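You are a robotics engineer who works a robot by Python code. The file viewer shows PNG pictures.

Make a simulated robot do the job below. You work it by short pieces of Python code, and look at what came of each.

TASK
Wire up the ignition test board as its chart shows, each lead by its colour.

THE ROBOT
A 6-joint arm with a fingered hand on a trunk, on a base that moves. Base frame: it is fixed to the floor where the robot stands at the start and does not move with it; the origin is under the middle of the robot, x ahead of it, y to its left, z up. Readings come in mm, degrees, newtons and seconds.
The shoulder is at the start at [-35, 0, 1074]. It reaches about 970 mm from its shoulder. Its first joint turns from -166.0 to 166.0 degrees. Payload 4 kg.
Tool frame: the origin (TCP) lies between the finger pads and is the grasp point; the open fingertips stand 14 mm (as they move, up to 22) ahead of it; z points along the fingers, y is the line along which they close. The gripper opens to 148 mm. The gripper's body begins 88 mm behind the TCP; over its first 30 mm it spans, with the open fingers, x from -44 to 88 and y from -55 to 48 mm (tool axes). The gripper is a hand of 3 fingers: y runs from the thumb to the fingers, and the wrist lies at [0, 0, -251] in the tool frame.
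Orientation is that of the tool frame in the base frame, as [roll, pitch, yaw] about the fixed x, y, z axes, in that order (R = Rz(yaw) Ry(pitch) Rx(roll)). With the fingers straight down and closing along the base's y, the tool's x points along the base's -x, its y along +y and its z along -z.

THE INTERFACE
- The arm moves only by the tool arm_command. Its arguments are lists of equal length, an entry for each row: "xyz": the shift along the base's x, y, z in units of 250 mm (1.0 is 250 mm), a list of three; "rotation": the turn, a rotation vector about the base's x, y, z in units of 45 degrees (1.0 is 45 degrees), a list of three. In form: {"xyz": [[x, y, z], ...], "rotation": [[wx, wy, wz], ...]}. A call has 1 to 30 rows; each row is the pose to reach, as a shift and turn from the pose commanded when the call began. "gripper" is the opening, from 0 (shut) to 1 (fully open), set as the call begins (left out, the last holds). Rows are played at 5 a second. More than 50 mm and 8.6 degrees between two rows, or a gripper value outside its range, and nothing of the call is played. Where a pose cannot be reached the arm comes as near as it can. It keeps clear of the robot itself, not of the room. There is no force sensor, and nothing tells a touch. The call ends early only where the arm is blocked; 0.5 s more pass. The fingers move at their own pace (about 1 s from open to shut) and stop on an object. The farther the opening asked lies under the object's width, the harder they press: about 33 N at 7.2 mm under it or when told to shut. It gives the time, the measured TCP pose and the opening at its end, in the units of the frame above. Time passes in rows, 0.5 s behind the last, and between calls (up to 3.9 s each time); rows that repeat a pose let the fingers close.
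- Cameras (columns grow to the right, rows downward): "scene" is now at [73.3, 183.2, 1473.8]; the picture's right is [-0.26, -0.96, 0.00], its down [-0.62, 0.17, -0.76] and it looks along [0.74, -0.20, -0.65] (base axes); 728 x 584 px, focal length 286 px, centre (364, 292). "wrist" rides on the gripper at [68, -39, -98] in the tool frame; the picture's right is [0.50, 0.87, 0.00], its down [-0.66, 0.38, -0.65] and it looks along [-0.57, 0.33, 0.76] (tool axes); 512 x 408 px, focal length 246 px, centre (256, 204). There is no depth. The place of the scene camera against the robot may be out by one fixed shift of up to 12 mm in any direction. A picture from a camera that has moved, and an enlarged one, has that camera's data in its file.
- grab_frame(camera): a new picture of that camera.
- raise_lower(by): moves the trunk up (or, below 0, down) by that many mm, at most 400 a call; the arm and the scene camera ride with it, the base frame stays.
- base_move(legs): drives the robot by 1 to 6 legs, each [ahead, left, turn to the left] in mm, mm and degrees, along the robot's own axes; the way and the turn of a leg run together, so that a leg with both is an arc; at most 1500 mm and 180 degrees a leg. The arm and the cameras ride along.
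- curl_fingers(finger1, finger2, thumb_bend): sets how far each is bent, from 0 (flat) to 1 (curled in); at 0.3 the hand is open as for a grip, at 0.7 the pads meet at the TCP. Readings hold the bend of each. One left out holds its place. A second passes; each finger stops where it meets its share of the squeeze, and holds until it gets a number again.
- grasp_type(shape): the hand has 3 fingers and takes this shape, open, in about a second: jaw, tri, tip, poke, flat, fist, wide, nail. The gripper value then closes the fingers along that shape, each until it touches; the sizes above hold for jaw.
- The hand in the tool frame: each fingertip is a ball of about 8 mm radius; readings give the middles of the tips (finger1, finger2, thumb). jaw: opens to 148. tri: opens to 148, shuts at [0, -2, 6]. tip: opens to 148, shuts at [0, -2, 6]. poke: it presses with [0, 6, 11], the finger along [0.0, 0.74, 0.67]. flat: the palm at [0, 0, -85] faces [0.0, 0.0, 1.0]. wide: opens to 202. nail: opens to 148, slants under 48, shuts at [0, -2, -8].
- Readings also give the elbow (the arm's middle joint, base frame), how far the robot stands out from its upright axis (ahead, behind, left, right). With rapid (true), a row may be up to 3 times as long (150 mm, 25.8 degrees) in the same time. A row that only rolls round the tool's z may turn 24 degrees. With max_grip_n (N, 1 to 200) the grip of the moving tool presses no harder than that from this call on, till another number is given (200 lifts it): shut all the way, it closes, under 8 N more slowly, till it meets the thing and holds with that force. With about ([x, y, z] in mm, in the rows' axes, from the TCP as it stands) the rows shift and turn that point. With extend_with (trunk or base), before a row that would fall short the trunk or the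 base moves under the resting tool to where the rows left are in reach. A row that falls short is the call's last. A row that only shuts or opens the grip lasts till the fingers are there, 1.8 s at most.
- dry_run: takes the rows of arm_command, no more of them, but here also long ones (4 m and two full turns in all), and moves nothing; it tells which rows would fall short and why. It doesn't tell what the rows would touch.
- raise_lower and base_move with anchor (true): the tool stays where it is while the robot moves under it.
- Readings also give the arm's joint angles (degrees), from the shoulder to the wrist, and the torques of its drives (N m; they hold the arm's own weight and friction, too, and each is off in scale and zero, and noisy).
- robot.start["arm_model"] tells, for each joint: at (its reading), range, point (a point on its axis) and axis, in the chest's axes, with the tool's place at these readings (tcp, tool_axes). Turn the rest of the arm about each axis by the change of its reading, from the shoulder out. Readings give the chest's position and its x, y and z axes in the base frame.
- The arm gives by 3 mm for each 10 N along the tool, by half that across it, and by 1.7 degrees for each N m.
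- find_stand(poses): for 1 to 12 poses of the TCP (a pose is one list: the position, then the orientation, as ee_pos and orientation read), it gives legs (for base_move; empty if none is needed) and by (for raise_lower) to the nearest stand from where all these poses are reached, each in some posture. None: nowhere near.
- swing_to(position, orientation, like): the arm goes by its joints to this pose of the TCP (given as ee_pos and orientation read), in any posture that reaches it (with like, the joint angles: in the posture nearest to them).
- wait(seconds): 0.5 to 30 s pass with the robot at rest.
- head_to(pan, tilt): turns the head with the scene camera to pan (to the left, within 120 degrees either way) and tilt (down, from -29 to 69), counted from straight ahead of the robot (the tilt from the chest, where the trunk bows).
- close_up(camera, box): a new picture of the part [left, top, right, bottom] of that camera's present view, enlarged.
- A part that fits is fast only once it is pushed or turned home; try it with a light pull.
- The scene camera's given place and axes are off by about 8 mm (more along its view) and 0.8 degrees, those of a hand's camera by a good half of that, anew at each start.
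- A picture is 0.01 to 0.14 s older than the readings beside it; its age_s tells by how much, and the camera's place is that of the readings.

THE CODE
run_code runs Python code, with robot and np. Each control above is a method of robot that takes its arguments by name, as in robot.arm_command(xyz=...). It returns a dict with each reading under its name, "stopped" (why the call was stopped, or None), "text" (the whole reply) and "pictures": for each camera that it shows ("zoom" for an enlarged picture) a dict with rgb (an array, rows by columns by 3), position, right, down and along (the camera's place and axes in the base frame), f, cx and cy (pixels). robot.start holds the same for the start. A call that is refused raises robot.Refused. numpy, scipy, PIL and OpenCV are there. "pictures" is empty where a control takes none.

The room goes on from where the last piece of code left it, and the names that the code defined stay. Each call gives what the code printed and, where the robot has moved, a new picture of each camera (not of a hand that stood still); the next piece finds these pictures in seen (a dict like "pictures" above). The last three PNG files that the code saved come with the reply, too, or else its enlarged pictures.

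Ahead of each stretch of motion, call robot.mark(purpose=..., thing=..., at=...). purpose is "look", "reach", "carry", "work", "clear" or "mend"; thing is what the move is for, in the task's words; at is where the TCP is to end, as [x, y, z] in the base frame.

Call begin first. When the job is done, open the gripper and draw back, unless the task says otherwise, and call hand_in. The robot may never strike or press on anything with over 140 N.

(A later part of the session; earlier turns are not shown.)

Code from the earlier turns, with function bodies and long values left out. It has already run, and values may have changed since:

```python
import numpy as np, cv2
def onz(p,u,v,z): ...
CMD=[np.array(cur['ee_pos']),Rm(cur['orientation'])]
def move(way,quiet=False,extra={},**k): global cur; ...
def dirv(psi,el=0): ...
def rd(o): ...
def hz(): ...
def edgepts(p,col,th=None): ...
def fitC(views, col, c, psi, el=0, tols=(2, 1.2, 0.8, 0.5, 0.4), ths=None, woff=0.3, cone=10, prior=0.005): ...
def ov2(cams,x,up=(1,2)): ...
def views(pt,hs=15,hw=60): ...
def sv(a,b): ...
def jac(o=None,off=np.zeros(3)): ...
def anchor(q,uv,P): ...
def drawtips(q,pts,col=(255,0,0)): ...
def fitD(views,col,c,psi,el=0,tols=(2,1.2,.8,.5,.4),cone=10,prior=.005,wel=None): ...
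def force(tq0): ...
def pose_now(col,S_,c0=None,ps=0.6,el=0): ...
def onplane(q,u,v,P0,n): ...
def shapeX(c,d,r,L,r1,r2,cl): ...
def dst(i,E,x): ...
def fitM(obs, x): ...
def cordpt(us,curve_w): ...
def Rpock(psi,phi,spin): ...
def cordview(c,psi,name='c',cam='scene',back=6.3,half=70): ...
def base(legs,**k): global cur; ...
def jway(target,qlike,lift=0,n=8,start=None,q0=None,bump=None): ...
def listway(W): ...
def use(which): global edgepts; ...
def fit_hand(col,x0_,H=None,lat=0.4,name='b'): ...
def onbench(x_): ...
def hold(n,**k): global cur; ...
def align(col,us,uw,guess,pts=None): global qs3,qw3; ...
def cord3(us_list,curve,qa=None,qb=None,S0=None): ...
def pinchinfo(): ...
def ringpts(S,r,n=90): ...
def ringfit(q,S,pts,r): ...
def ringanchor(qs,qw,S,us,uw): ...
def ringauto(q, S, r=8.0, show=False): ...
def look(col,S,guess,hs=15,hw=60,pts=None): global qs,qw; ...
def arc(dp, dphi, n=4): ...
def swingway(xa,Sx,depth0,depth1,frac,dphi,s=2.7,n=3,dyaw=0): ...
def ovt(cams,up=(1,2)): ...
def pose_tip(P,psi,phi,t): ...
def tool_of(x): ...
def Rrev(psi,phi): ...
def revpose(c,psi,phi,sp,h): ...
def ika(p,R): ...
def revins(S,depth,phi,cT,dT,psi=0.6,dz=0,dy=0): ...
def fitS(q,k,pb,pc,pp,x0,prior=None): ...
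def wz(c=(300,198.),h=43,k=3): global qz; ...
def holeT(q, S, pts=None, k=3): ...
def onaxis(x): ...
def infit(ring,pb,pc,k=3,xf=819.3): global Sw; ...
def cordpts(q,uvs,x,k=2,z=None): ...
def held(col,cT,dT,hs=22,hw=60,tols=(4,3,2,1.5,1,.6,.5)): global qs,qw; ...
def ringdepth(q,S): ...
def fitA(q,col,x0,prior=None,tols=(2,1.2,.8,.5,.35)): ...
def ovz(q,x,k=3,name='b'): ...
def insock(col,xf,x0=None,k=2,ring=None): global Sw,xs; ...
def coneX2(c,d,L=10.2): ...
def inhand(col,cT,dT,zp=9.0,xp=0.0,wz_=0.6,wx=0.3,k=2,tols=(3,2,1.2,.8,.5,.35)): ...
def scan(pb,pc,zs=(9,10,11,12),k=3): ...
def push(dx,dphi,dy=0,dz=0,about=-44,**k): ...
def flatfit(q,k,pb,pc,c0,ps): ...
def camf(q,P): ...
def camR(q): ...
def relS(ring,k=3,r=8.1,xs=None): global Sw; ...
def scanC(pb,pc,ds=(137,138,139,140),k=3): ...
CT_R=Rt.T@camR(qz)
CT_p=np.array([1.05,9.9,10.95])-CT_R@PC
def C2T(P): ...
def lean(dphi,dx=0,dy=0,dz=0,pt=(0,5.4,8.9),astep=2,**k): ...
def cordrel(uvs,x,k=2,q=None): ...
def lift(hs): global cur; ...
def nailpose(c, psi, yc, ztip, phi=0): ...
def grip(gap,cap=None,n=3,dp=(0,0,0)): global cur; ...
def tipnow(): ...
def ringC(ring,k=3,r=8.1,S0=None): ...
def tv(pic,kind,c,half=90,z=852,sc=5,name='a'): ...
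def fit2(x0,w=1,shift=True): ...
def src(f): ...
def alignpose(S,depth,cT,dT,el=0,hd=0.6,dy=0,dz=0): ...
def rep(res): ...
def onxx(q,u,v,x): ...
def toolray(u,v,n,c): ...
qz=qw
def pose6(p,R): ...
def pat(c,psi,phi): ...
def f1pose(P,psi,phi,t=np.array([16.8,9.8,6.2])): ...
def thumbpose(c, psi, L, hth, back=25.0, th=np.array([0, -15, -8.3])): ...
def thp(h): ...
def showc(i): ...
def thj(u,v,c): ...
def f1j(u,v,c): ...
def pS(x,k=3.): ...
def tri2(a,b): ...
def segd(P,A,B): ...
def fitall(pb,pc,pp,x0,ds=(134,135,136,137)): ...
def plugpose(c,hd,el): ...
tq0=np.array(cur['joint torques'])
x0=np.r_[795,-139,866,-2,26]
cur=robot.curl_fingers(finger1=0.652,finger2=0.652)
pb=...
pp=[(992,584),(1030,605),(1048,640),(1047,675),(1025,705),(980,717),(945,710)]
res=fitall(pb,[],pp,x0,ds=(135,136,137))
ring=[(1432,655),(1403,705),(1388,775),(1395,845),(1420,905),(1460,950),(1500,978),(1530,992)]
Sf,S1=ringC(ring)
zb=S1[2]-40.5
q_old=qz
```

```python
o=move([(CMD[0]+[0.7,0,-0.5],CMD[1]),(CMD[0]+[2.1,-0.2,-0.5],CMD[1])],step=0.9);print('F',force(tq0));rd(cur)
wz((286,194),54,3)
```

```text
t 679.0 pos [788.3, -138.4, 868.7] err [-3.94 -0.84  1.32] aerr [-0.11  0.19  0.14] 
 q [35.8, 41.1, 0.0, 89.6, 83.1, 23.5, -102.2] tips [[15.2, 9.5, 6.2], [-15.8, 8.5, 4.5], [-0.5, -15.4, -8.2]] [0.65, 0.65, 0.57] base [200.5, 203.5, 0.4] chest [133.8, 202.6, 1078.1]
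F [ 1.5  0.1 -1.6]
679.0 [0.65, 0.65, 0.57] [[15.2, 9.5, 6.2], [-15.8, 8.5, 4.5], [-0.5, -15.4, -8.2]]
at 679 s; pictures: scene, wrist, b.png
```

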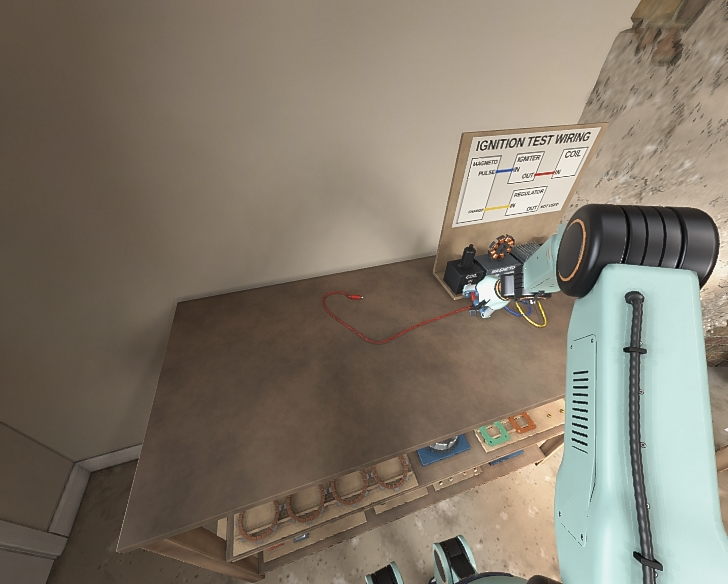

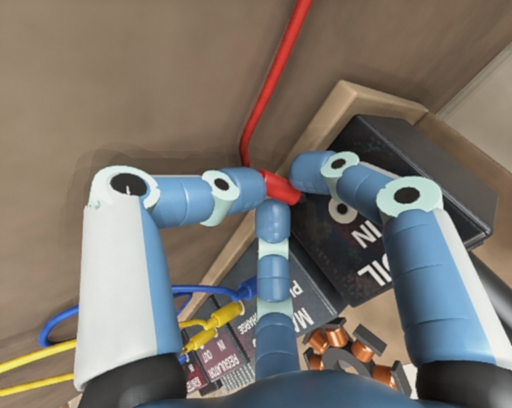

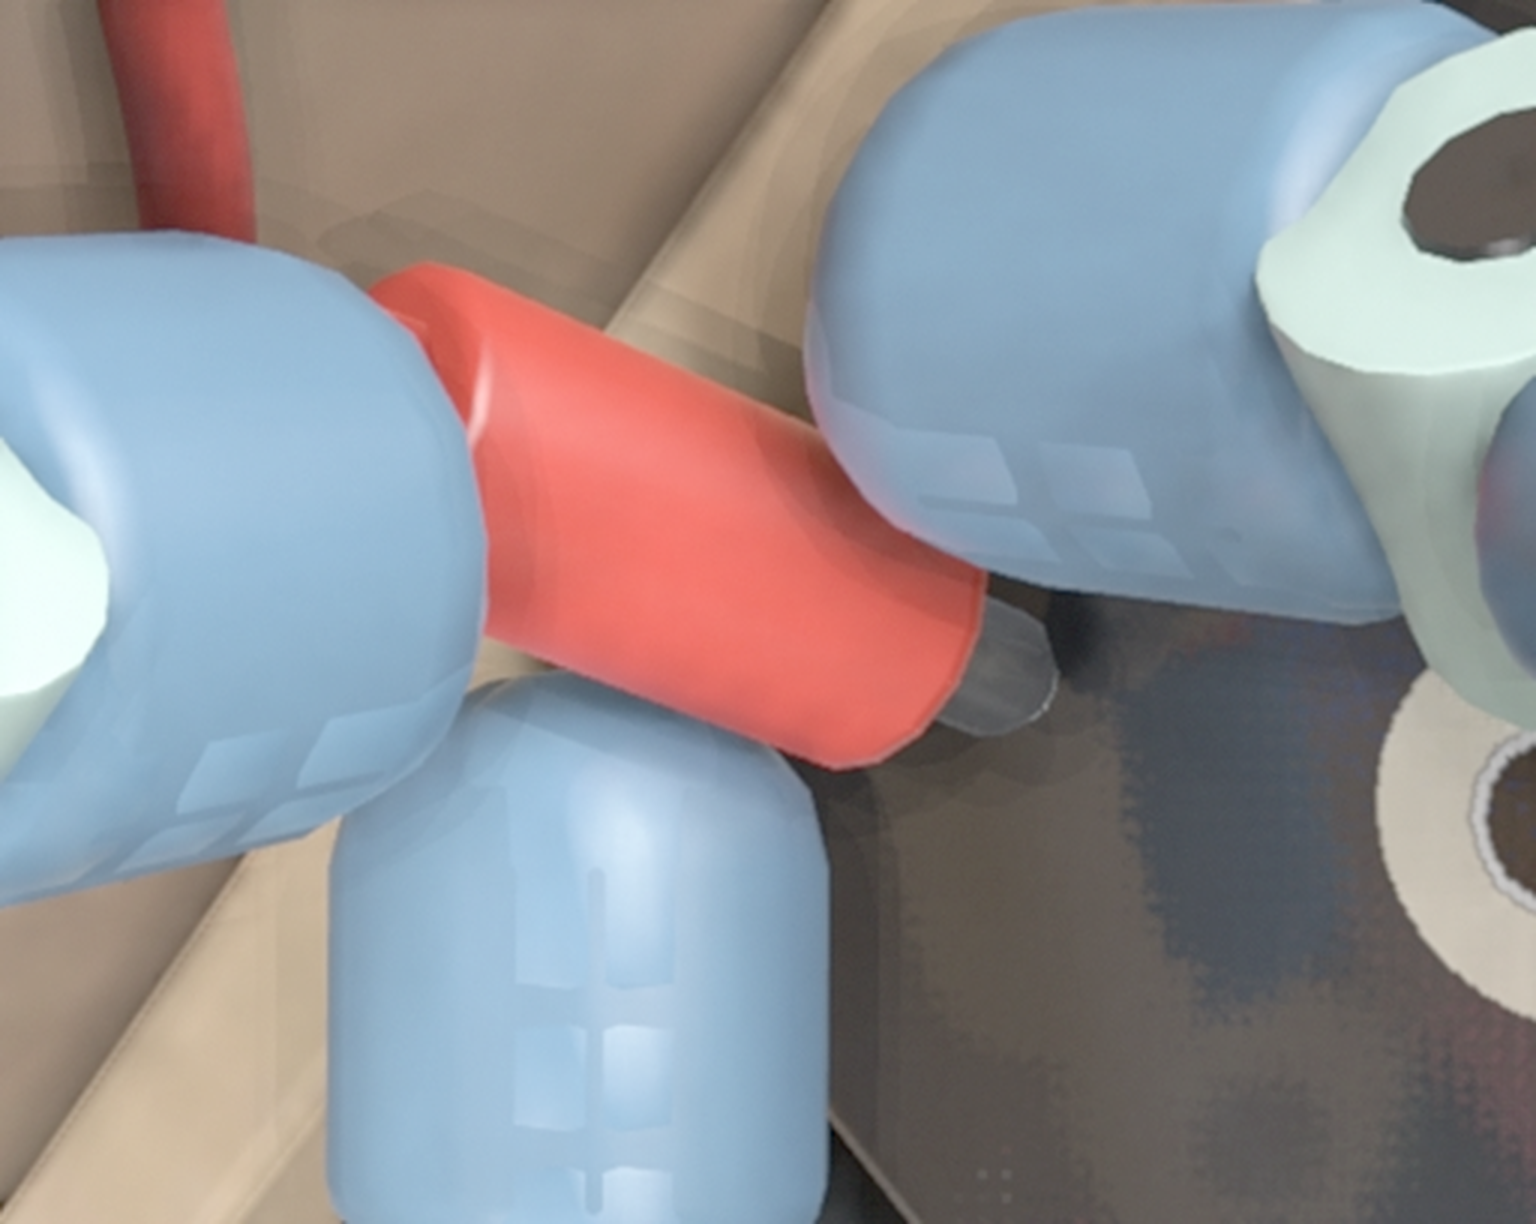

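```python
pb=[(372,291),(400,270),(430,262),(465,271),(540,302),(610,333),(720,383),(810,424),(987,580),(982,612),(968,662),(945,708),(917,740),(878,764),(840,770),(805,759),(720,726),(620,686),(500,640)]
pp=[(996,600),(1035,620),(1055,655),(1055,692),(1032,723),(990,736),(950,726)]
res=fitall(pb,[],pp,x0,ds=(135,136))
ring=[(1422,678),(1392,728),(1377,800),(1385,870),(1410,930),(1450,975),(1495,1007),(1530,1019)]
Sf,S1=ringC(ring)
zb=S1[2]-40.5
for r_ in res[:2]:
    d=dirv(r_[3],r_[4]);E=np.array([S1[0]-10.2,r_[1]+10*d[1],zb+12]);se=(E-r_[:3])@d
    print('s_e',se.round(1),'gap to edge',(np.linalg.norm((E-r_[:3]-se*d)[[0,2]])-6.1).round(1),'tail h',((r_[:3]-23.2*d)[2]-2.4-zb).round(1),'tip to face',(S1[0]-(r_[:3]+22.2*d)[0]-1.3).round(1))
r_=(res[0]+2*res[1])/3
cT=C2T(r_[:3]);dT=CT_R@(camR(qz).T@dirv(r_[3],r_[4]))
Pw=CMD[0]+CMD[1]@cT+[-0.75,0,0.8];dW=CMD[1]@dT;print(cT,Pw,np.degrees(np.arcsin(dW[2])),np.degrees(np.arctan2(dW[1],dW[0])))
hb=Pw[2]-(23.2*dW[2]+2.4)
for yc,zc,L in [(7.5,7.3,37),(8.5,7.4,37),(9.5,7.6,37),(8.5,7.3,38.5)]:
    Rg=Rrev(-8.5,L);pg=Pw-Rg@np.array([1.3,yc,zc]);T=pg+Rg@np.array([1.3,-15.4,-8.5]);f=pg+Rg@np.array([1.3,5.5,6.5])
    s=(T-Pw)@dW;perp=np.linalg.norm(T-Pw-s*dW)
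    print(yc,zc,L,pg,'thumb s',s.round(1),'perp',perp.round(1),'dist to rim',np.hypot(min(s+23.2,0),perp-2.7).round(1),'tips h',(f[2]-hb).round(1))
T=CMD[0]+[-0.75,0,0.8]+CMD[1]@np.array([1.3,-15.4,-8.5]);s=(T-Pw)@dW;print('now s',s,np.linalg.norm(T-Pw-s*dW),CMD[0])
```

```text
None 7 [ 794.6 -139.2  864.4  -10.3   27.3] 0.245 depth 133.1 tool [1.6 2.  7. ] yaw -4.6 pitch 13.6 z@y6 8.0 tip [ 814.  -142.7  874.6]
None 0 [ 795.6 -139.9  863.9   -9.9   28.4] 0.06 depth 134.5 tool [1.  2.5 8.2] yaw -4.3 pitch 12.4 z@y6 9.0 tip [ 814.9 -143.3  874.5]
135 0 [ 796.  -140.2  863.8   -9.6   29.1] 0.06 depth 135.0 tool [0.8 2.7 8.6] yaw -3.9 pitch 11.8 z@y6 9.3 tip [ 815.1 -143.4  874.5]
136 0 [ 796.8 -140.7  863.4   -8.8   30.5] 0.069 depth 136.0 tool [0.3 3.  9.4] yaw -3.2 pitch 10.4 z@y6 9.9 tip [ 815.6 -143.7  874.7]
ring free [ 818.94 -131.93  892.39] 0.62 cam [ 47.34   2.94 135.4 ] | on old depth [ 817.74 -131.19  892.58] cam [ 46.94   2.84 134.03]
s_e 11.4 gap to edge 0.2 tail h -0.7 tip to face 2.5
s_e 10.6 gap to edge -0.5 tail h -1.6 tip to face 1.6
[1.19 2.34 7.81] [ 798.47 -137.04  863.84] 28.232806073087957 -10.40366256225891
7.5 7.3 37 [ 788.   -136.79  865.16] thumb s -25.0 perp 12.2 dist to rim 9.6 tips h 12.8
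8.5 7.4 37 [ 787.15 -136.66  864.64] thumb s -26.0 perp 12.1 dist to rim 9.8 tips h 12.3
9.5 7.6 37 [ 786.25 -136.53  864.2 ] thumb s -27.0 perp 12.1 dist to rim 10.2 tips h 11.8
8.5 7.3 38.5 [ 787.2  -136.67  864.27] thumb s -26.3 perp 11.3 dist to rim 9.2 tips h 12.1
now s -20.869535135137266 12.037426635902728 [ 792.24 -137.56  867.38]
at 679 s; pictures: none, as the robot has not moved
```

```python
thT=np.array([1.3,-15.4,-8.5])
Rg=Rrev(-8.5,37.3);pg=Pw-Rg@np.array([1.3,8.5,7.2]);Tf=pg+Rg@thT;T0=CMD[0]+CMD[1]@thT;print(T0,Tf)
R1=Rrev(-6.2,39.5);T1=T0+[-1.0,0,1.6];R2=Rrev(-8,37.6);T2=np.r_[Tf[:2]+[0.6,0],Tf[2]+1.8]
robot.mark(purpose='mend',thing='red lead, first plug: grip it at its axis',at=[float(a) for a in pg])
o=move([(T1-R1@thT,R1),(T2-R2@thT,R2),(pg,Rg)],step=1.6,astep=2);print('F',force(tq0));rd(cur)
wz((290,194),54,3)
```

```text
[ 775.25 -134.61  863.64] [ 770.25 -132.82  861.85]
t 680.5 pos [784.2, -138.9, 865.2] err [-3.07 -2.22  0.78] aerr [ 0.07 -0.21 -0.3 ] 
 q [34.8, 40.6, 0.0, 89.0, 71.8, 20.7, -88.0] tips [[15.2, 9.5, 6.2], [-15.8, 8.5, 4.5], [-0.5, -15.4, -8.2]] [0.65, 0.65, 0.57] base [200.5, 203.5, 0.4] chest [133.8, 202.7, 1078.1]
F [ 1.1 -0.1 -1.7]
680.5 [0.65, 0.65, 0.57] [[15.2, 9.5, 6.2], [-15.8, 8.5, 4.5], [-0.5, -15.4, -8.2]]
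at 681 s; pictures: scene, wrist, b.png
```

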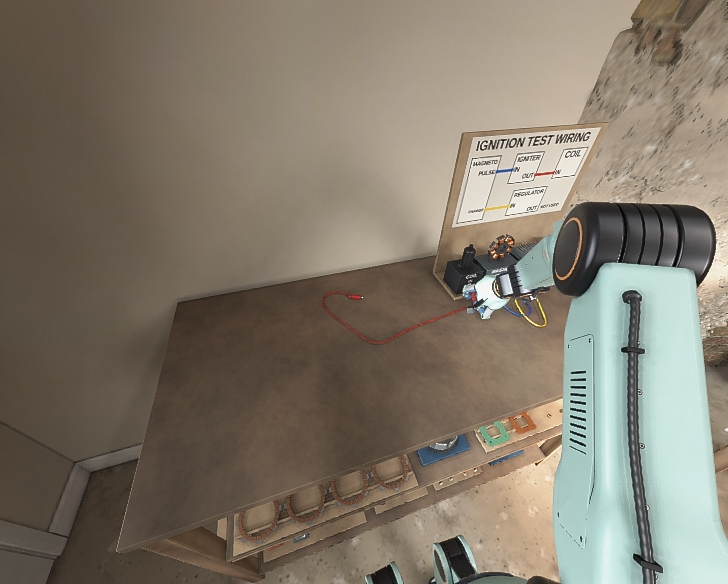

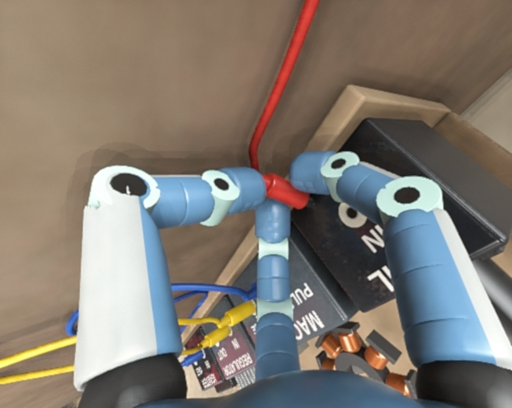

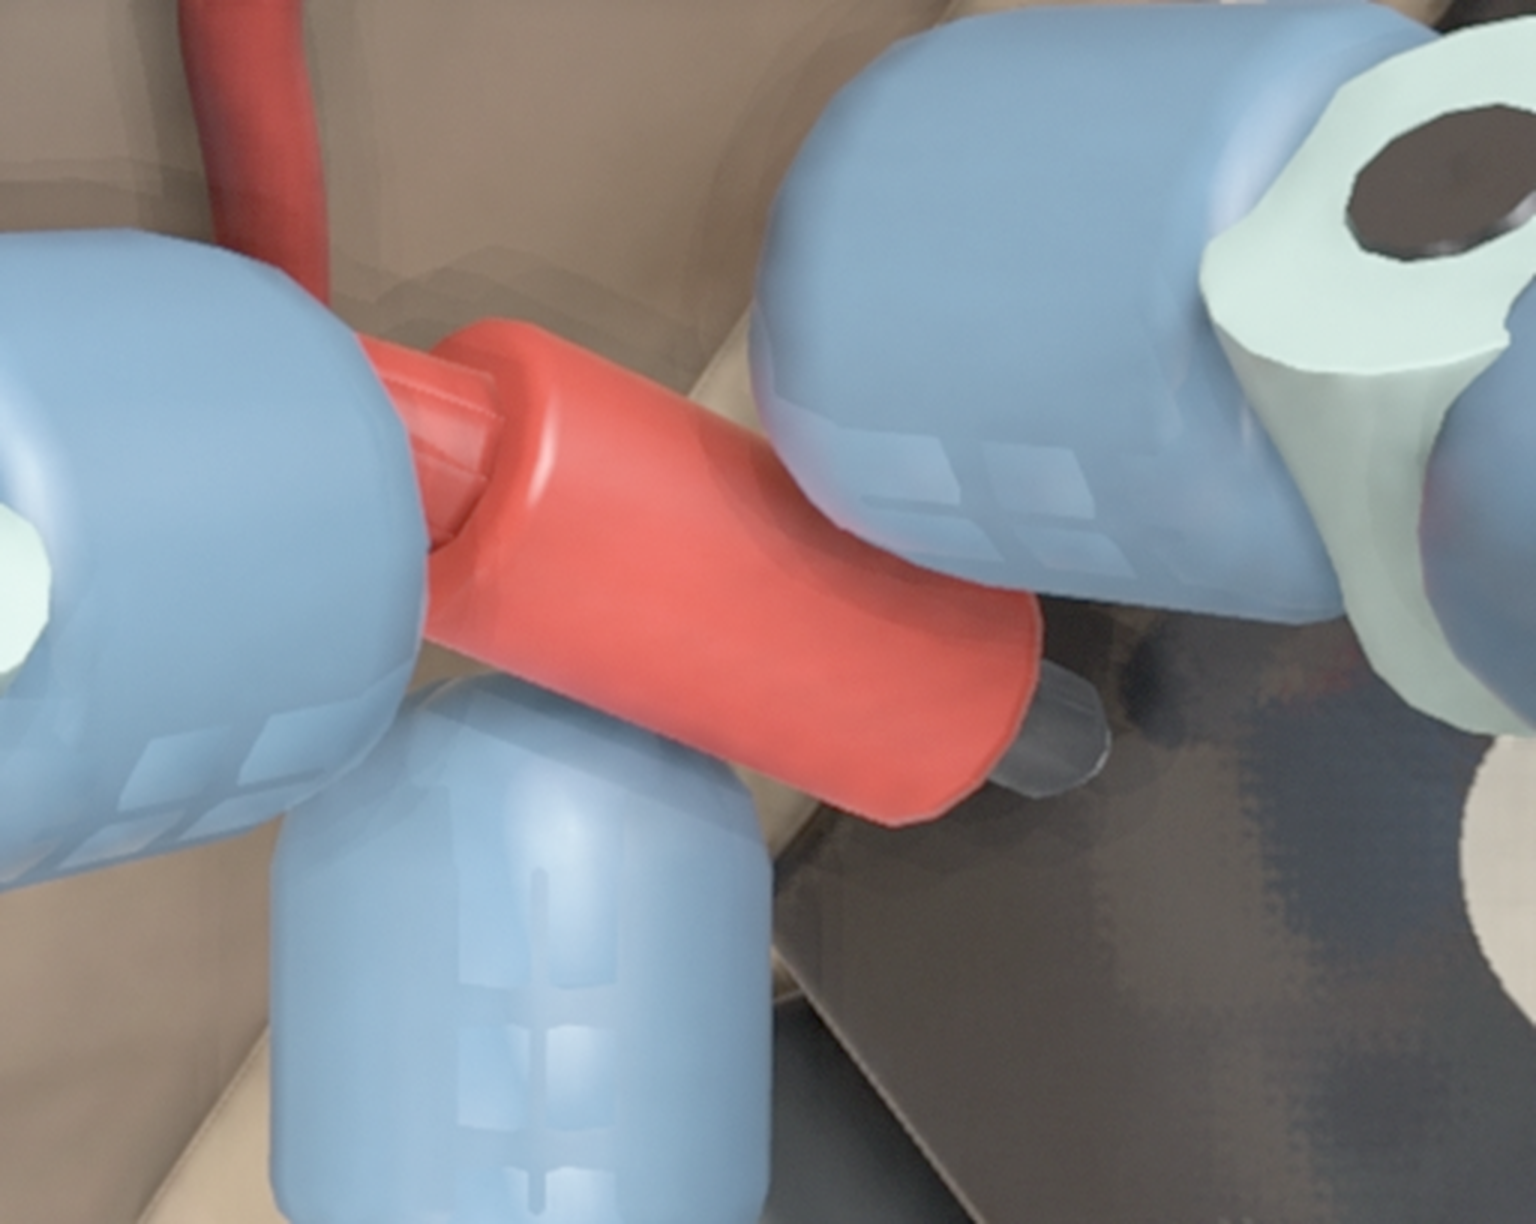

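```python
pb=[(434,348),(462,327),(495,317),(530,324),(600,357),(690,400),(760,433),(1034,598),(1042,625),(1039,668),(1025,718),(1000,765),(972,797),(935,820),(895,827),(860,815),(780,783),(680,740),(570,695),(460,650)]
pc=[(365,335),(400,344),(425,351)]
pp=[(1050,661),(1090,680),(1108,715),(1108,755),(1085,785),(1042,798),(1000,786)]
res=fitall(pb,pc,pp,np.r_[795,-139,864,-10,28],ds=(134,135,136))
```

```text
None 7 [ 794.2 -138.4  865.1  -13.2   26.3] 0.253 depth 135.1 tool [1.5 7.4 7.3] yaw -4.2 pitch 11.2 z@y6 7.0 tip [ 813.6 -143.   874.9]
None 0 [ 795.2 -139.3  864.5  -12.5   27.7] 0.073 depth 136.5 tool [0.9 8.  8.4] yaw -3.5 pitch 9.8 z@y6 8.1 tip [ 814.4 -143.5  874.9]
134 0 [ 793.4 -137.8  865.5  -14.2   24.5] 0.1 depth 134.0 tool [2.1 7.  6.4] yaw -5.2 pitch 12.9 z@y6 6.2 tip [ 813.  -142.8  874.7]
135 0 [ 794.1 -138.4  865.1  -13.6   25.6] 0.083 depth 135.0 tool [1.6 7.4 7.2] yaw -4.6 pitch 11.8 z@y6 6.9 tip [ 813.6 -143.1  874.7]
136 0 [ 794.8 -139.   864.8  -12.9   26.9] 0.073 depth 136.0 tool [1.1 7.8 8. ] yaw -3.9 pitch 10.5 z@y6 7.7 tip [ 814.1 -143.4  874.8]
at 681 s; pictures: none, as the robot has not moved
```

```python
Pc=CMD[0]+CMD[1]@np.array([2.0,-15.2,1.0])
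Rg=Rrev(-10.0,35.3);pg=Pc-Rg@np.array([2.0,-15.2,1.0])
o=move([(pg,Rg)],step=1.2,astep=1.5,quiet=True);print('F',force(tq0))
cur=robot.curl_fingers(finger1=0.686,finger2=0.686);rd(cur);print('F',force(tq0),cur['ee_pos'])
wz((290,194),54,3)
```

```text
F [ 1.5 -0.2 -1.3]
682.6 [0.67, 0.68, 0.57] [[11.2, 4.8, 6.1], [-11.8, 5.4, 5.9], [-0.5, -15.4, -8.2]]
F [ 2.6 -0.7 -4.8] [784.0, -138.3, 864.2]
at 683 s; pictures: scene, wrist, b.png
```

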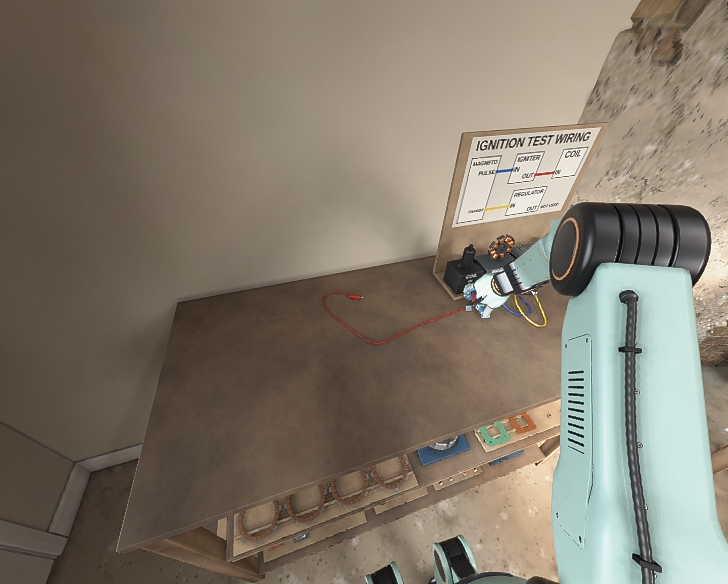

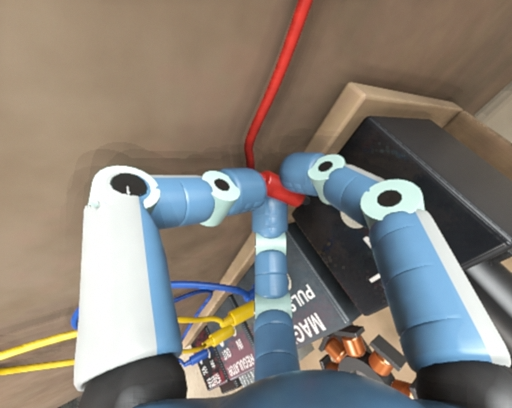

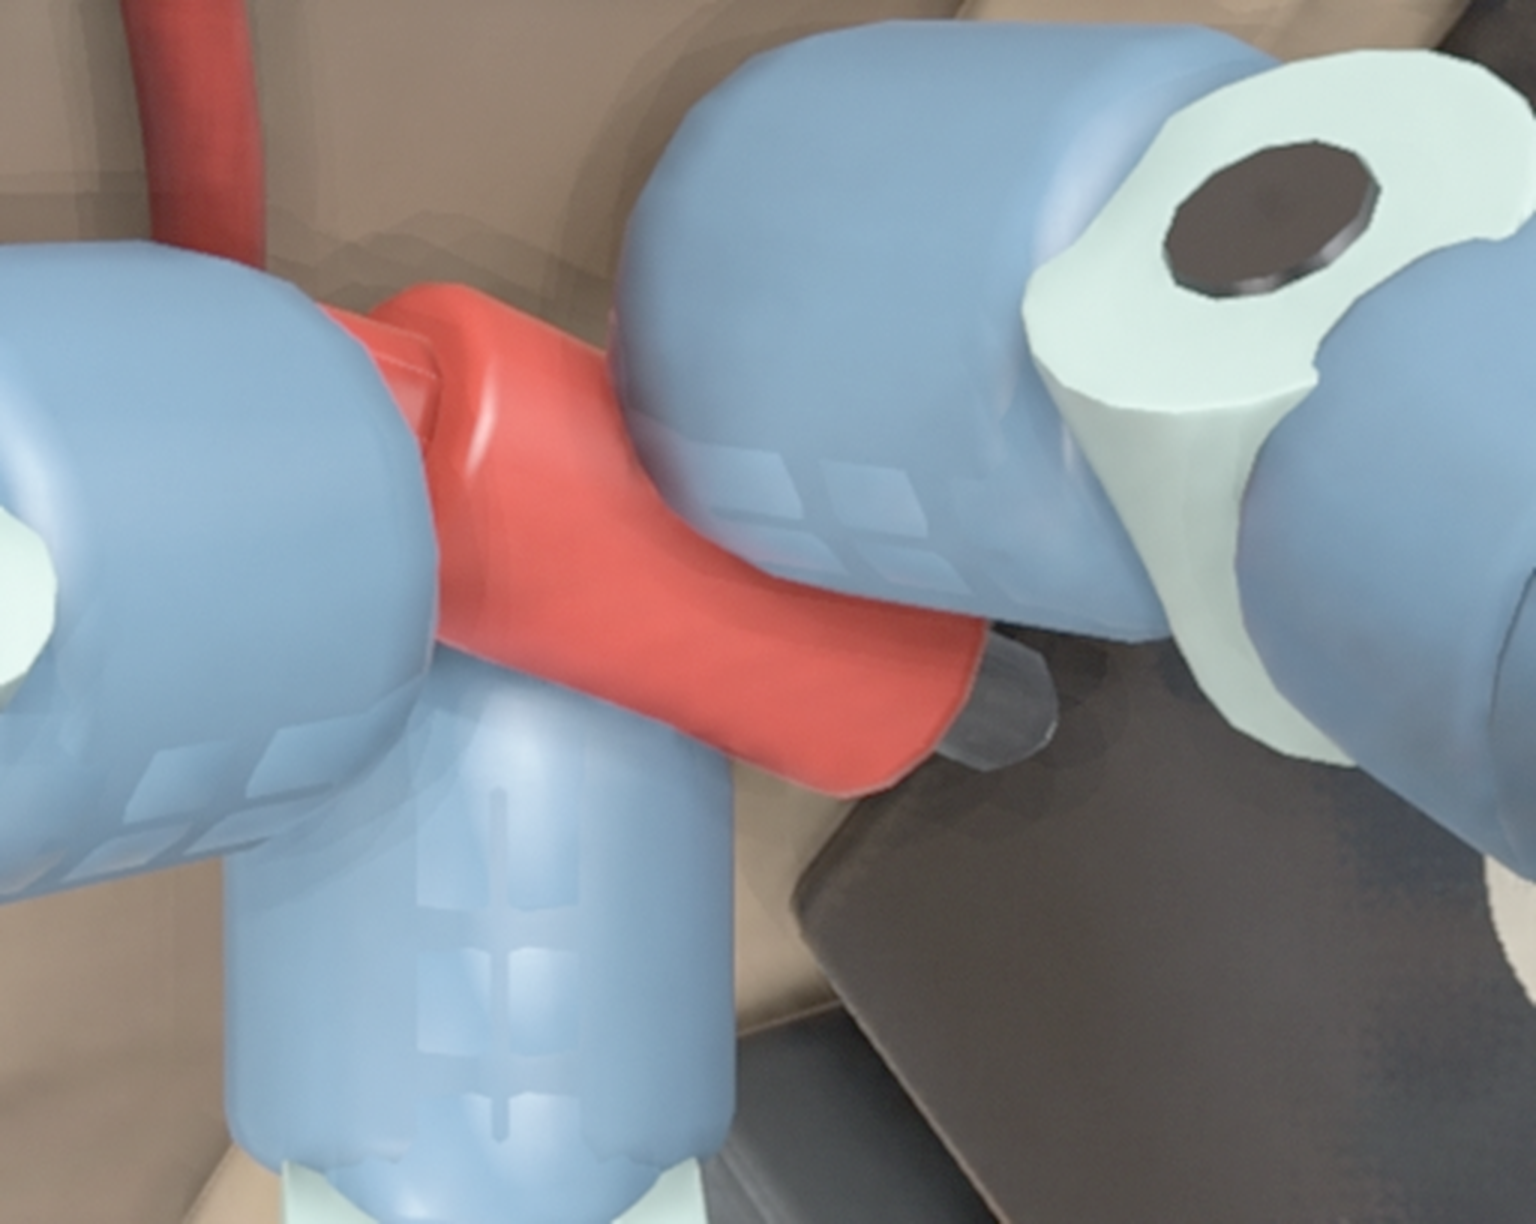

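```python
pb=[(372,314),(400,292),(432,282),(465,286),(530,317),(605,355),(987,630),(975,675),(955,720),(925,760),(890,788),(848,798),(810,787),(735,757),(640,718),(540,678),(450,642)]
pp=[(998,635),(1037,655),(1055,690),(1054,730),(1028,760),(985,771),(945,757)]
res=fitall(pb,[],pp,np.r_[795,-139,864,-10,28],ds=(134,135,136))
robot.mark(purpose='carry',thing='red lead, first plug to COIL IN',at=[786.,-130.,897.])
p0=CMD[0].copy()
o=move([(p0+[-1.2,0,2.5],CMD[1]),(p0+[-3.5,1,10],CMD[1])],step=2.6);print('F',force(tq0));rd(cur)
wz((290,194),54,3)
```

```text
None 7 [ 791.9 -139.   863.4  -15.2   23.4] 0.26 depth 133.6 tool [1.9 4.4 6.9] yaw -4.8 pitch 11.6 z@y6 7.2 tip [ 811.5 -144.3  872.3]
None 0 [ 792.8 -139.7  862.9  -14.3   24.9] 0.058 depth 134.9 tool [1.3 4.9 7.9] yaw -3.9 pitch 10.2 z@y6 8.1 tip [ 812.3 -144.7  872.2]
134 0 [ 792.2 -139.2  863.2  -14.9   23.6] 0.062 depth 134.0 tool [1.8 4.6 7.2] yaw -4.5 pitch 11.4 z@y6 7.5 tip [ 811.8 -144.4  872.1]
135 0 [ 792.8 -139.8  862.8  -14.2   25. ] 0.056 depth 135.0 tool [1.3 5.  8. ] yaw -3.8 pitch 10.1 z@y6 8.2 tip [ 812.3 -144.7  872.2]
136 0 [ 793.5 -140.4  862.4  -13.4   26.5] 0.062 depth 136.0 tool [0.8 5.3 8.8] yaw -3.1 pitch 8.6 z@y6 8.9 tip [ 812.8 -145.   872.3]
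t 683.9 pos [780.9, -138.3, 873.9] err [-3.11 -2.27 -0.11] aerr [-0.08  0.12 -0.2 ] 
 q [34.3, 39.5, 0.0, 88.2, 60.1, 20.6, -74.9] tips [[12.2, 7.6, 6.7], [-10.6, 8.1, 7.6], [-0.5, -15.4, -8.2]] [0.66, 0.66, 0.57] base [200.5, 203.5, 0.4] chest [133.8, 202.6, 1078.1]
F [ 1.1 -0.3 -1.8]
683.9 [0.66, 0.66, 0.57] [[12.2, 7.6, 6.7], [-10.6, 8.1, 7.6], [-0.5, -15.4, -8.2]]
at 684 s; pictures: scene, wrist, b.png
```

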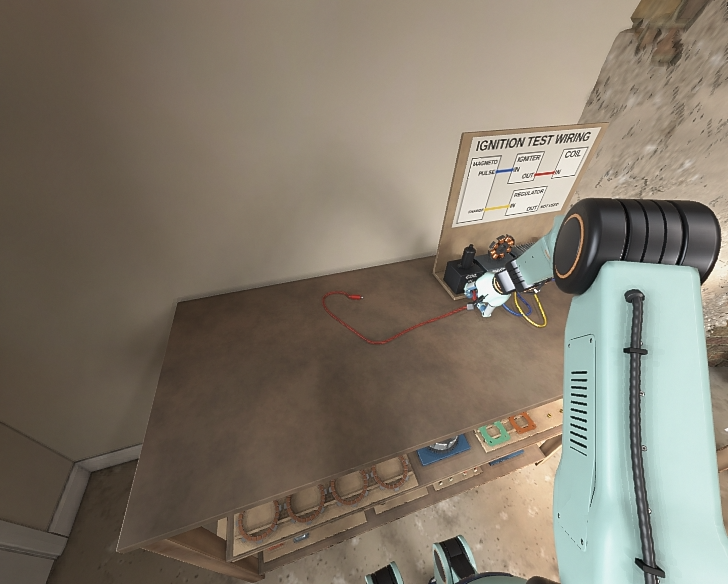

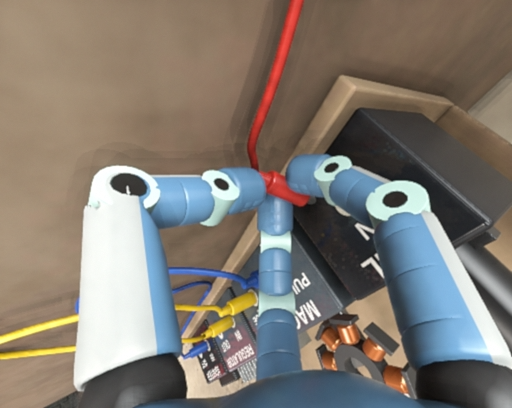

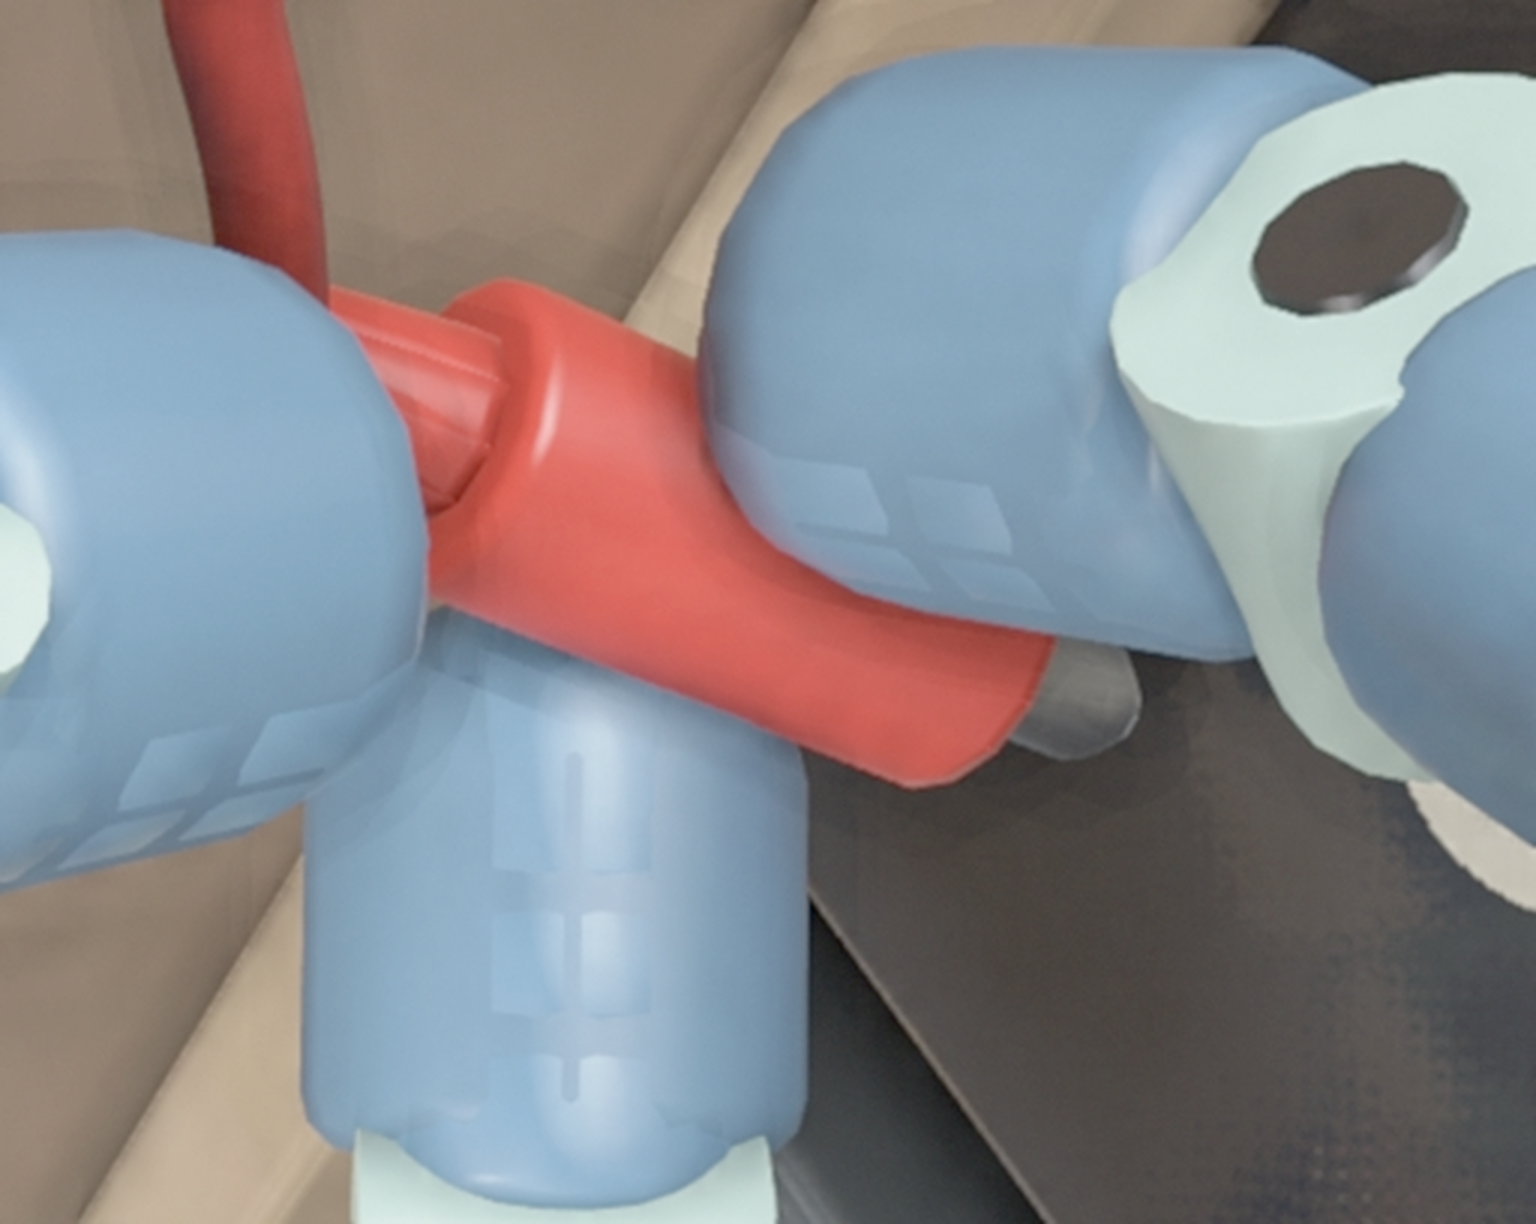

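```python
pb=[(443,312),(472,288),(505,277),(540,286),(620,321),(690,354),(1053,645),(1040,685),(1018,725),(988,762),(950,784),(912,789),(875,776),(800,745),(700,705),(590,660),(470,613),(440,600)]
pc=[(340,287),(390,299),(430,309)]
pp=[(1128,655),(1141,690),(1133,730),(1100,755),(1060,759),(1020,745)]
res=fitall(pb,pc,pp,np.r_[792,-139,873,-13,27],ds=(135,136,137,138))
```

```text
None 6 [ 793.2 -138.9  870.7  -12.6   26.5] 0.192 depth 135.9 tool [2.4 7.6 8.9] yaw -2.3 pitch 8.7 z@y6 8.6 tip [ 812.6 -143.3  880.6]
None 0 [ 793.4 -139.   870.6  -12.3   26.6] 0.073 depth 136.1 tool [2.3 7.7 9.1] yaw -2.0 pitch 8.6 z@y6 8.8 tip [ 812.8 -143.3  880.5]
135 0 [ 792.6 -138.4  871.1  -13.3   24.9] 0.08 depth 135.0 tool [2.9 7.3 8.2] yaw -2.9 pitch 10.3 z@y6 8.0 tip [ 812.2 -143.   880.4]
136 0 [ 793.3 -139.   870.7  -12.4   26.4] 0.072 depth 136.0 tool [2.4 7.6 9. ] yaw -2.1 pitch 8.9 z@y6 8.7 tip [ 812.7 -143.2  880.5]
137 0 [ 793.9 -139.5  870.3  -11.5   27.9] 0.076 depth 137.0 tool [1.9 8.  9.8] yaw -1.2 pitch 7.3 z@y6 9.5 tip [ 813.1 -143.5  880.6]
138 0 [ 794.6 -140.1  869.8  -10.5   29.5] 0.091 depth 138.0 tool [ 1.5  8.4 10.5] yaw -0.4 pitch 5.7 z@y6 10.3 tip [ 813.6 -143.7  880.8]
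at 684 s; pictures: none, as the robot has not moved
```

```python
r_=res[1];PC=camf(qz,r_[:3]);DC=camR(qz).T@dirv(r_[3],r_[4]);cT=CT_p+CT_R@PC;dT=CT_R@DC
print(CMD[0]+CMD[1]@cT)
pl,Rl,v=plugpose([799.3,-137,863.0],-3,28.3);print(pl,v)
robot.mark(purpose='mend',thing='red lead, first plug: rest it on the ledge for a deeper grip',at=[float(a) for a in pl])
o=move([(pl+[-0.4,0,2.5],Rl),(pl,Rl)],step=2.2,astep=3,quiet=True);print('F',force(tq0));rd(cur)
wz((290,194),54,3)
```

```text
[ 795.77 -135.73  871.05]
[ 787.65 -139.17  865.63] [-0.8  36.97]
F [ 1.1 -0.1 -1. ]
685.4 [0.66, 0.66, 0.57] [[12.2, 7.6, 6.7], [-10.6, 8.1, 7.6], [-0.5, -15.4, -8.2]]
at 685 s; pictures: scene, wrist, b.png
```

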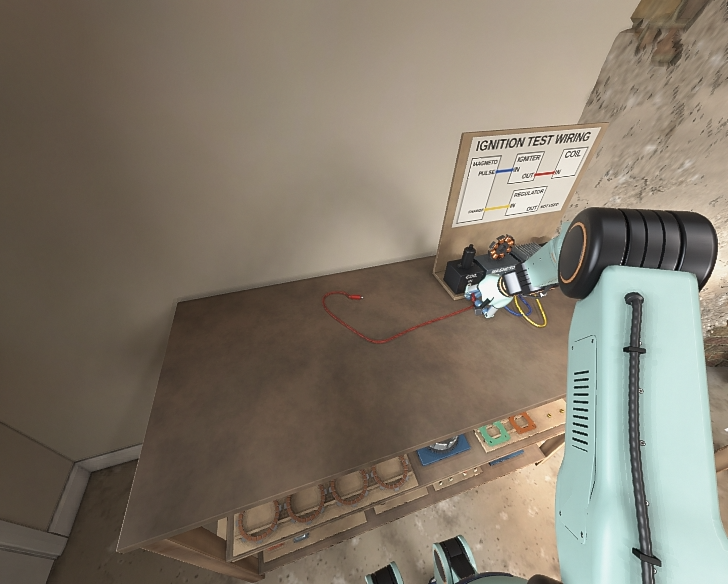

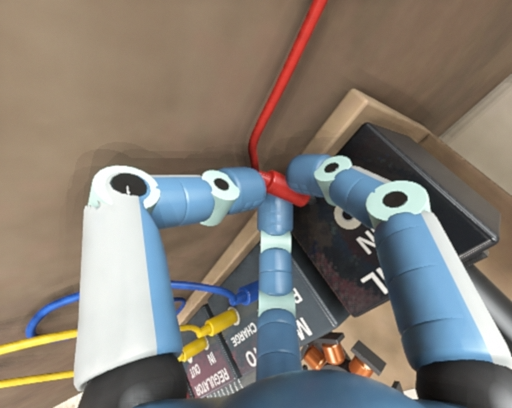

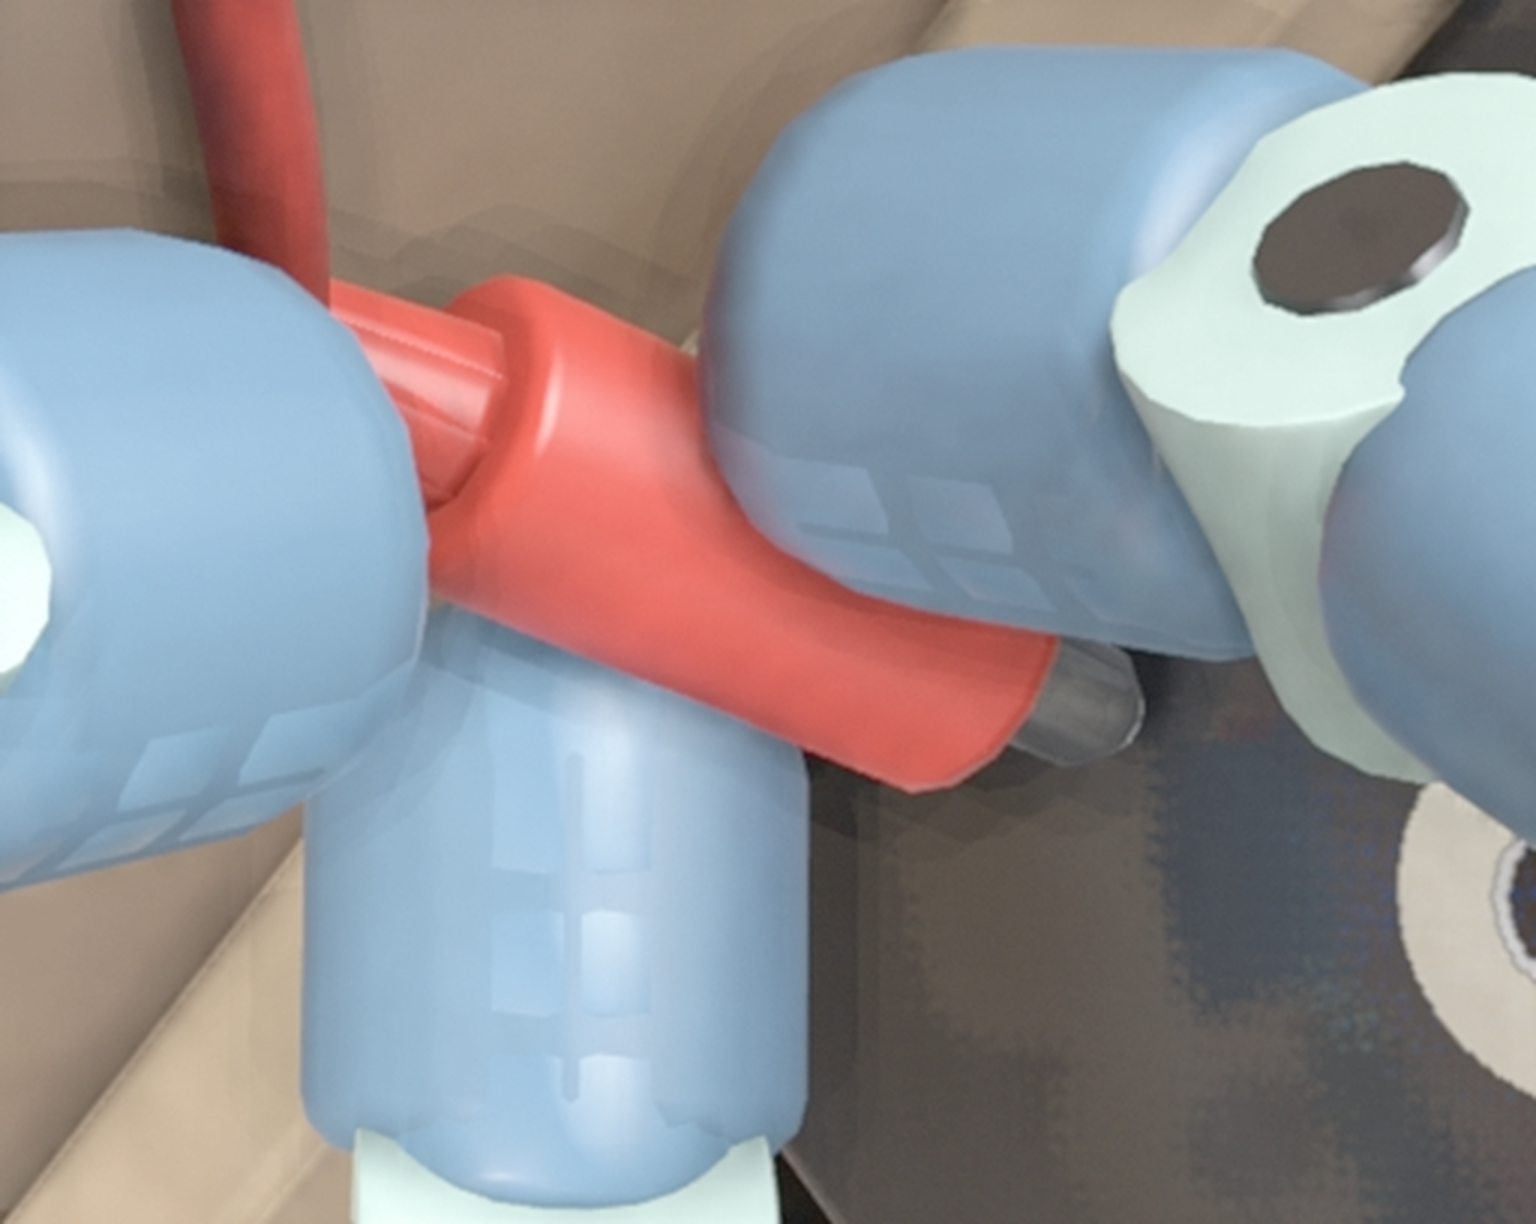

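```python
pb=[(447,309),(476,285),(509,274),(543,284),(620,318),(690,352),(1056,645),(1042,687),(1020,727),(988,765),(950,788),(912,792),(875,779),(800,747),(700,705),(590,659),(470,611),(440,597)]
pc=[(340,280),(390,293),(430,304)]
pp=[(1130,658),(1144,695),(1135,735),(1102,760),(1062,764),(1020,749)]
res=fitall(pb,pc,pp,np.r_[796,-139,864,-3,28],ds=(135,136,137))
ring=[(1420,790),(1402,840),(1398,900),(1410,965),(1440,1020),(1480,1066),(1530,1097)]
Sf,S1=ringC(ring)
def ledge_rep(res,S1):
    zb=S1[2]-40.5
    for r_ in res:
        d=dirv(r_[3],r_[4]);E=np.array([S1[0]-10.2,r_[1]+10*d[1],zb+12]);se=(E-r_[:3])@d
        print('s_e',se.round(1),'gap to edge',(np.linalg.norm((E-r_[:3]-se*d)[[0,2]])-6.1).round(1),'tail h',((r_[:3]-23.2*d)[2]-2.4-zb).round(1),'tip to face',(S1[0]-(r_[:3]+22.2*d)[0]-1.3).round(1))
ledge_rep(res[:2],S1)
```

```text
None 6 [ 795.2 -138.4  865.    -3.7   28.8] 0.198 depth 135.6 tool [2.6 7.5 8.6] yaw -2.5 pitch 8.2 z@y6 8.4 tip [ 814.6 -139.6  875.7]
None 0 [ 795.5 -138.5  864.8   -3.4   29. ] 0.065 depth 136.0 tool [2.4 7.7 8.9] yaw -2.3 pitch 8.0 z@y6 8.7 tip [ 814.9 -139.7  875.6]
135 0 [ 794.8 -138.   865.2   -4.3   27.4] 0.07 depth 135.0 tool [2.9 7.3 8.2] yaw -3.1 pitch 9.5 z@y6 8.0 tip [ 814.4 -139.5  875.5]
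136 0 [ 795.5 -138.5  864.8   -3.4   29. ] 0.063 depth 136.0 tool [2.4 7.7 9. ] yaw -2.3 pitch 8.0 z@y6 8.7 tip [ 814.9 -139.7  875.6]
137 0 [ 796.3 -139.   864.4   -2.5   30.5] 0.071 depth 137.0 tool [2.  8.1 9.7] yaw -1.5 pitch 6.5 z@y6 9.5 tip [ 815.4 -139.8  875.7]
ring free [ 814.66 -129.18  893.62] 0.29 cam [ 49.59   5.71 132.44] | on old depth [ 818.02 -130.86  892.8 ] cam [ 50.68   5.87 136.12]
s_e 10.7 gap to edge 0.6 tail h -0.9 tip to face 2.1
s_e 10.5 gap to edge 0.3 tail h -1.1 tip to face 1.8
at 685 s; pictures: none, as the robot has not moved
```

```python
tq0=np.array(cur['joint torques'])
o=move([(CMD[0]+[0.9,0,-0.2],CMD[1]),(CMD[0]+[1.0,0,-2.2],CMD[1])],step=1.1,quiet=True);print('F',force(tq0));rd(cur)
cur=robot.curl_fingers(finger1=0.654,finger2=0.654);rd(cur);print('F',force(tq0),cur['ee_pos'])
wz((290,194),54,3)
```

```text
F [ 0.3 -0.1 -2.5]
686.5 [0.69, 0.69, 0.57] [[8.9, 2.9, 5.0], [-12.4, 3.2, 4.1], [0.8, -14.4, -9.2]]
687.4 [0.65, 0.65, 0.57] [[16.2, 8.1, 5.3], [-18.6, 5.8, 4.4], [0.8, -14.4, -9.2]]
F [ 0.1  0.2 -0.8] [785.1, -142.0, 863.2]
at 688 s; pictures: scene, wrist, b.png
```

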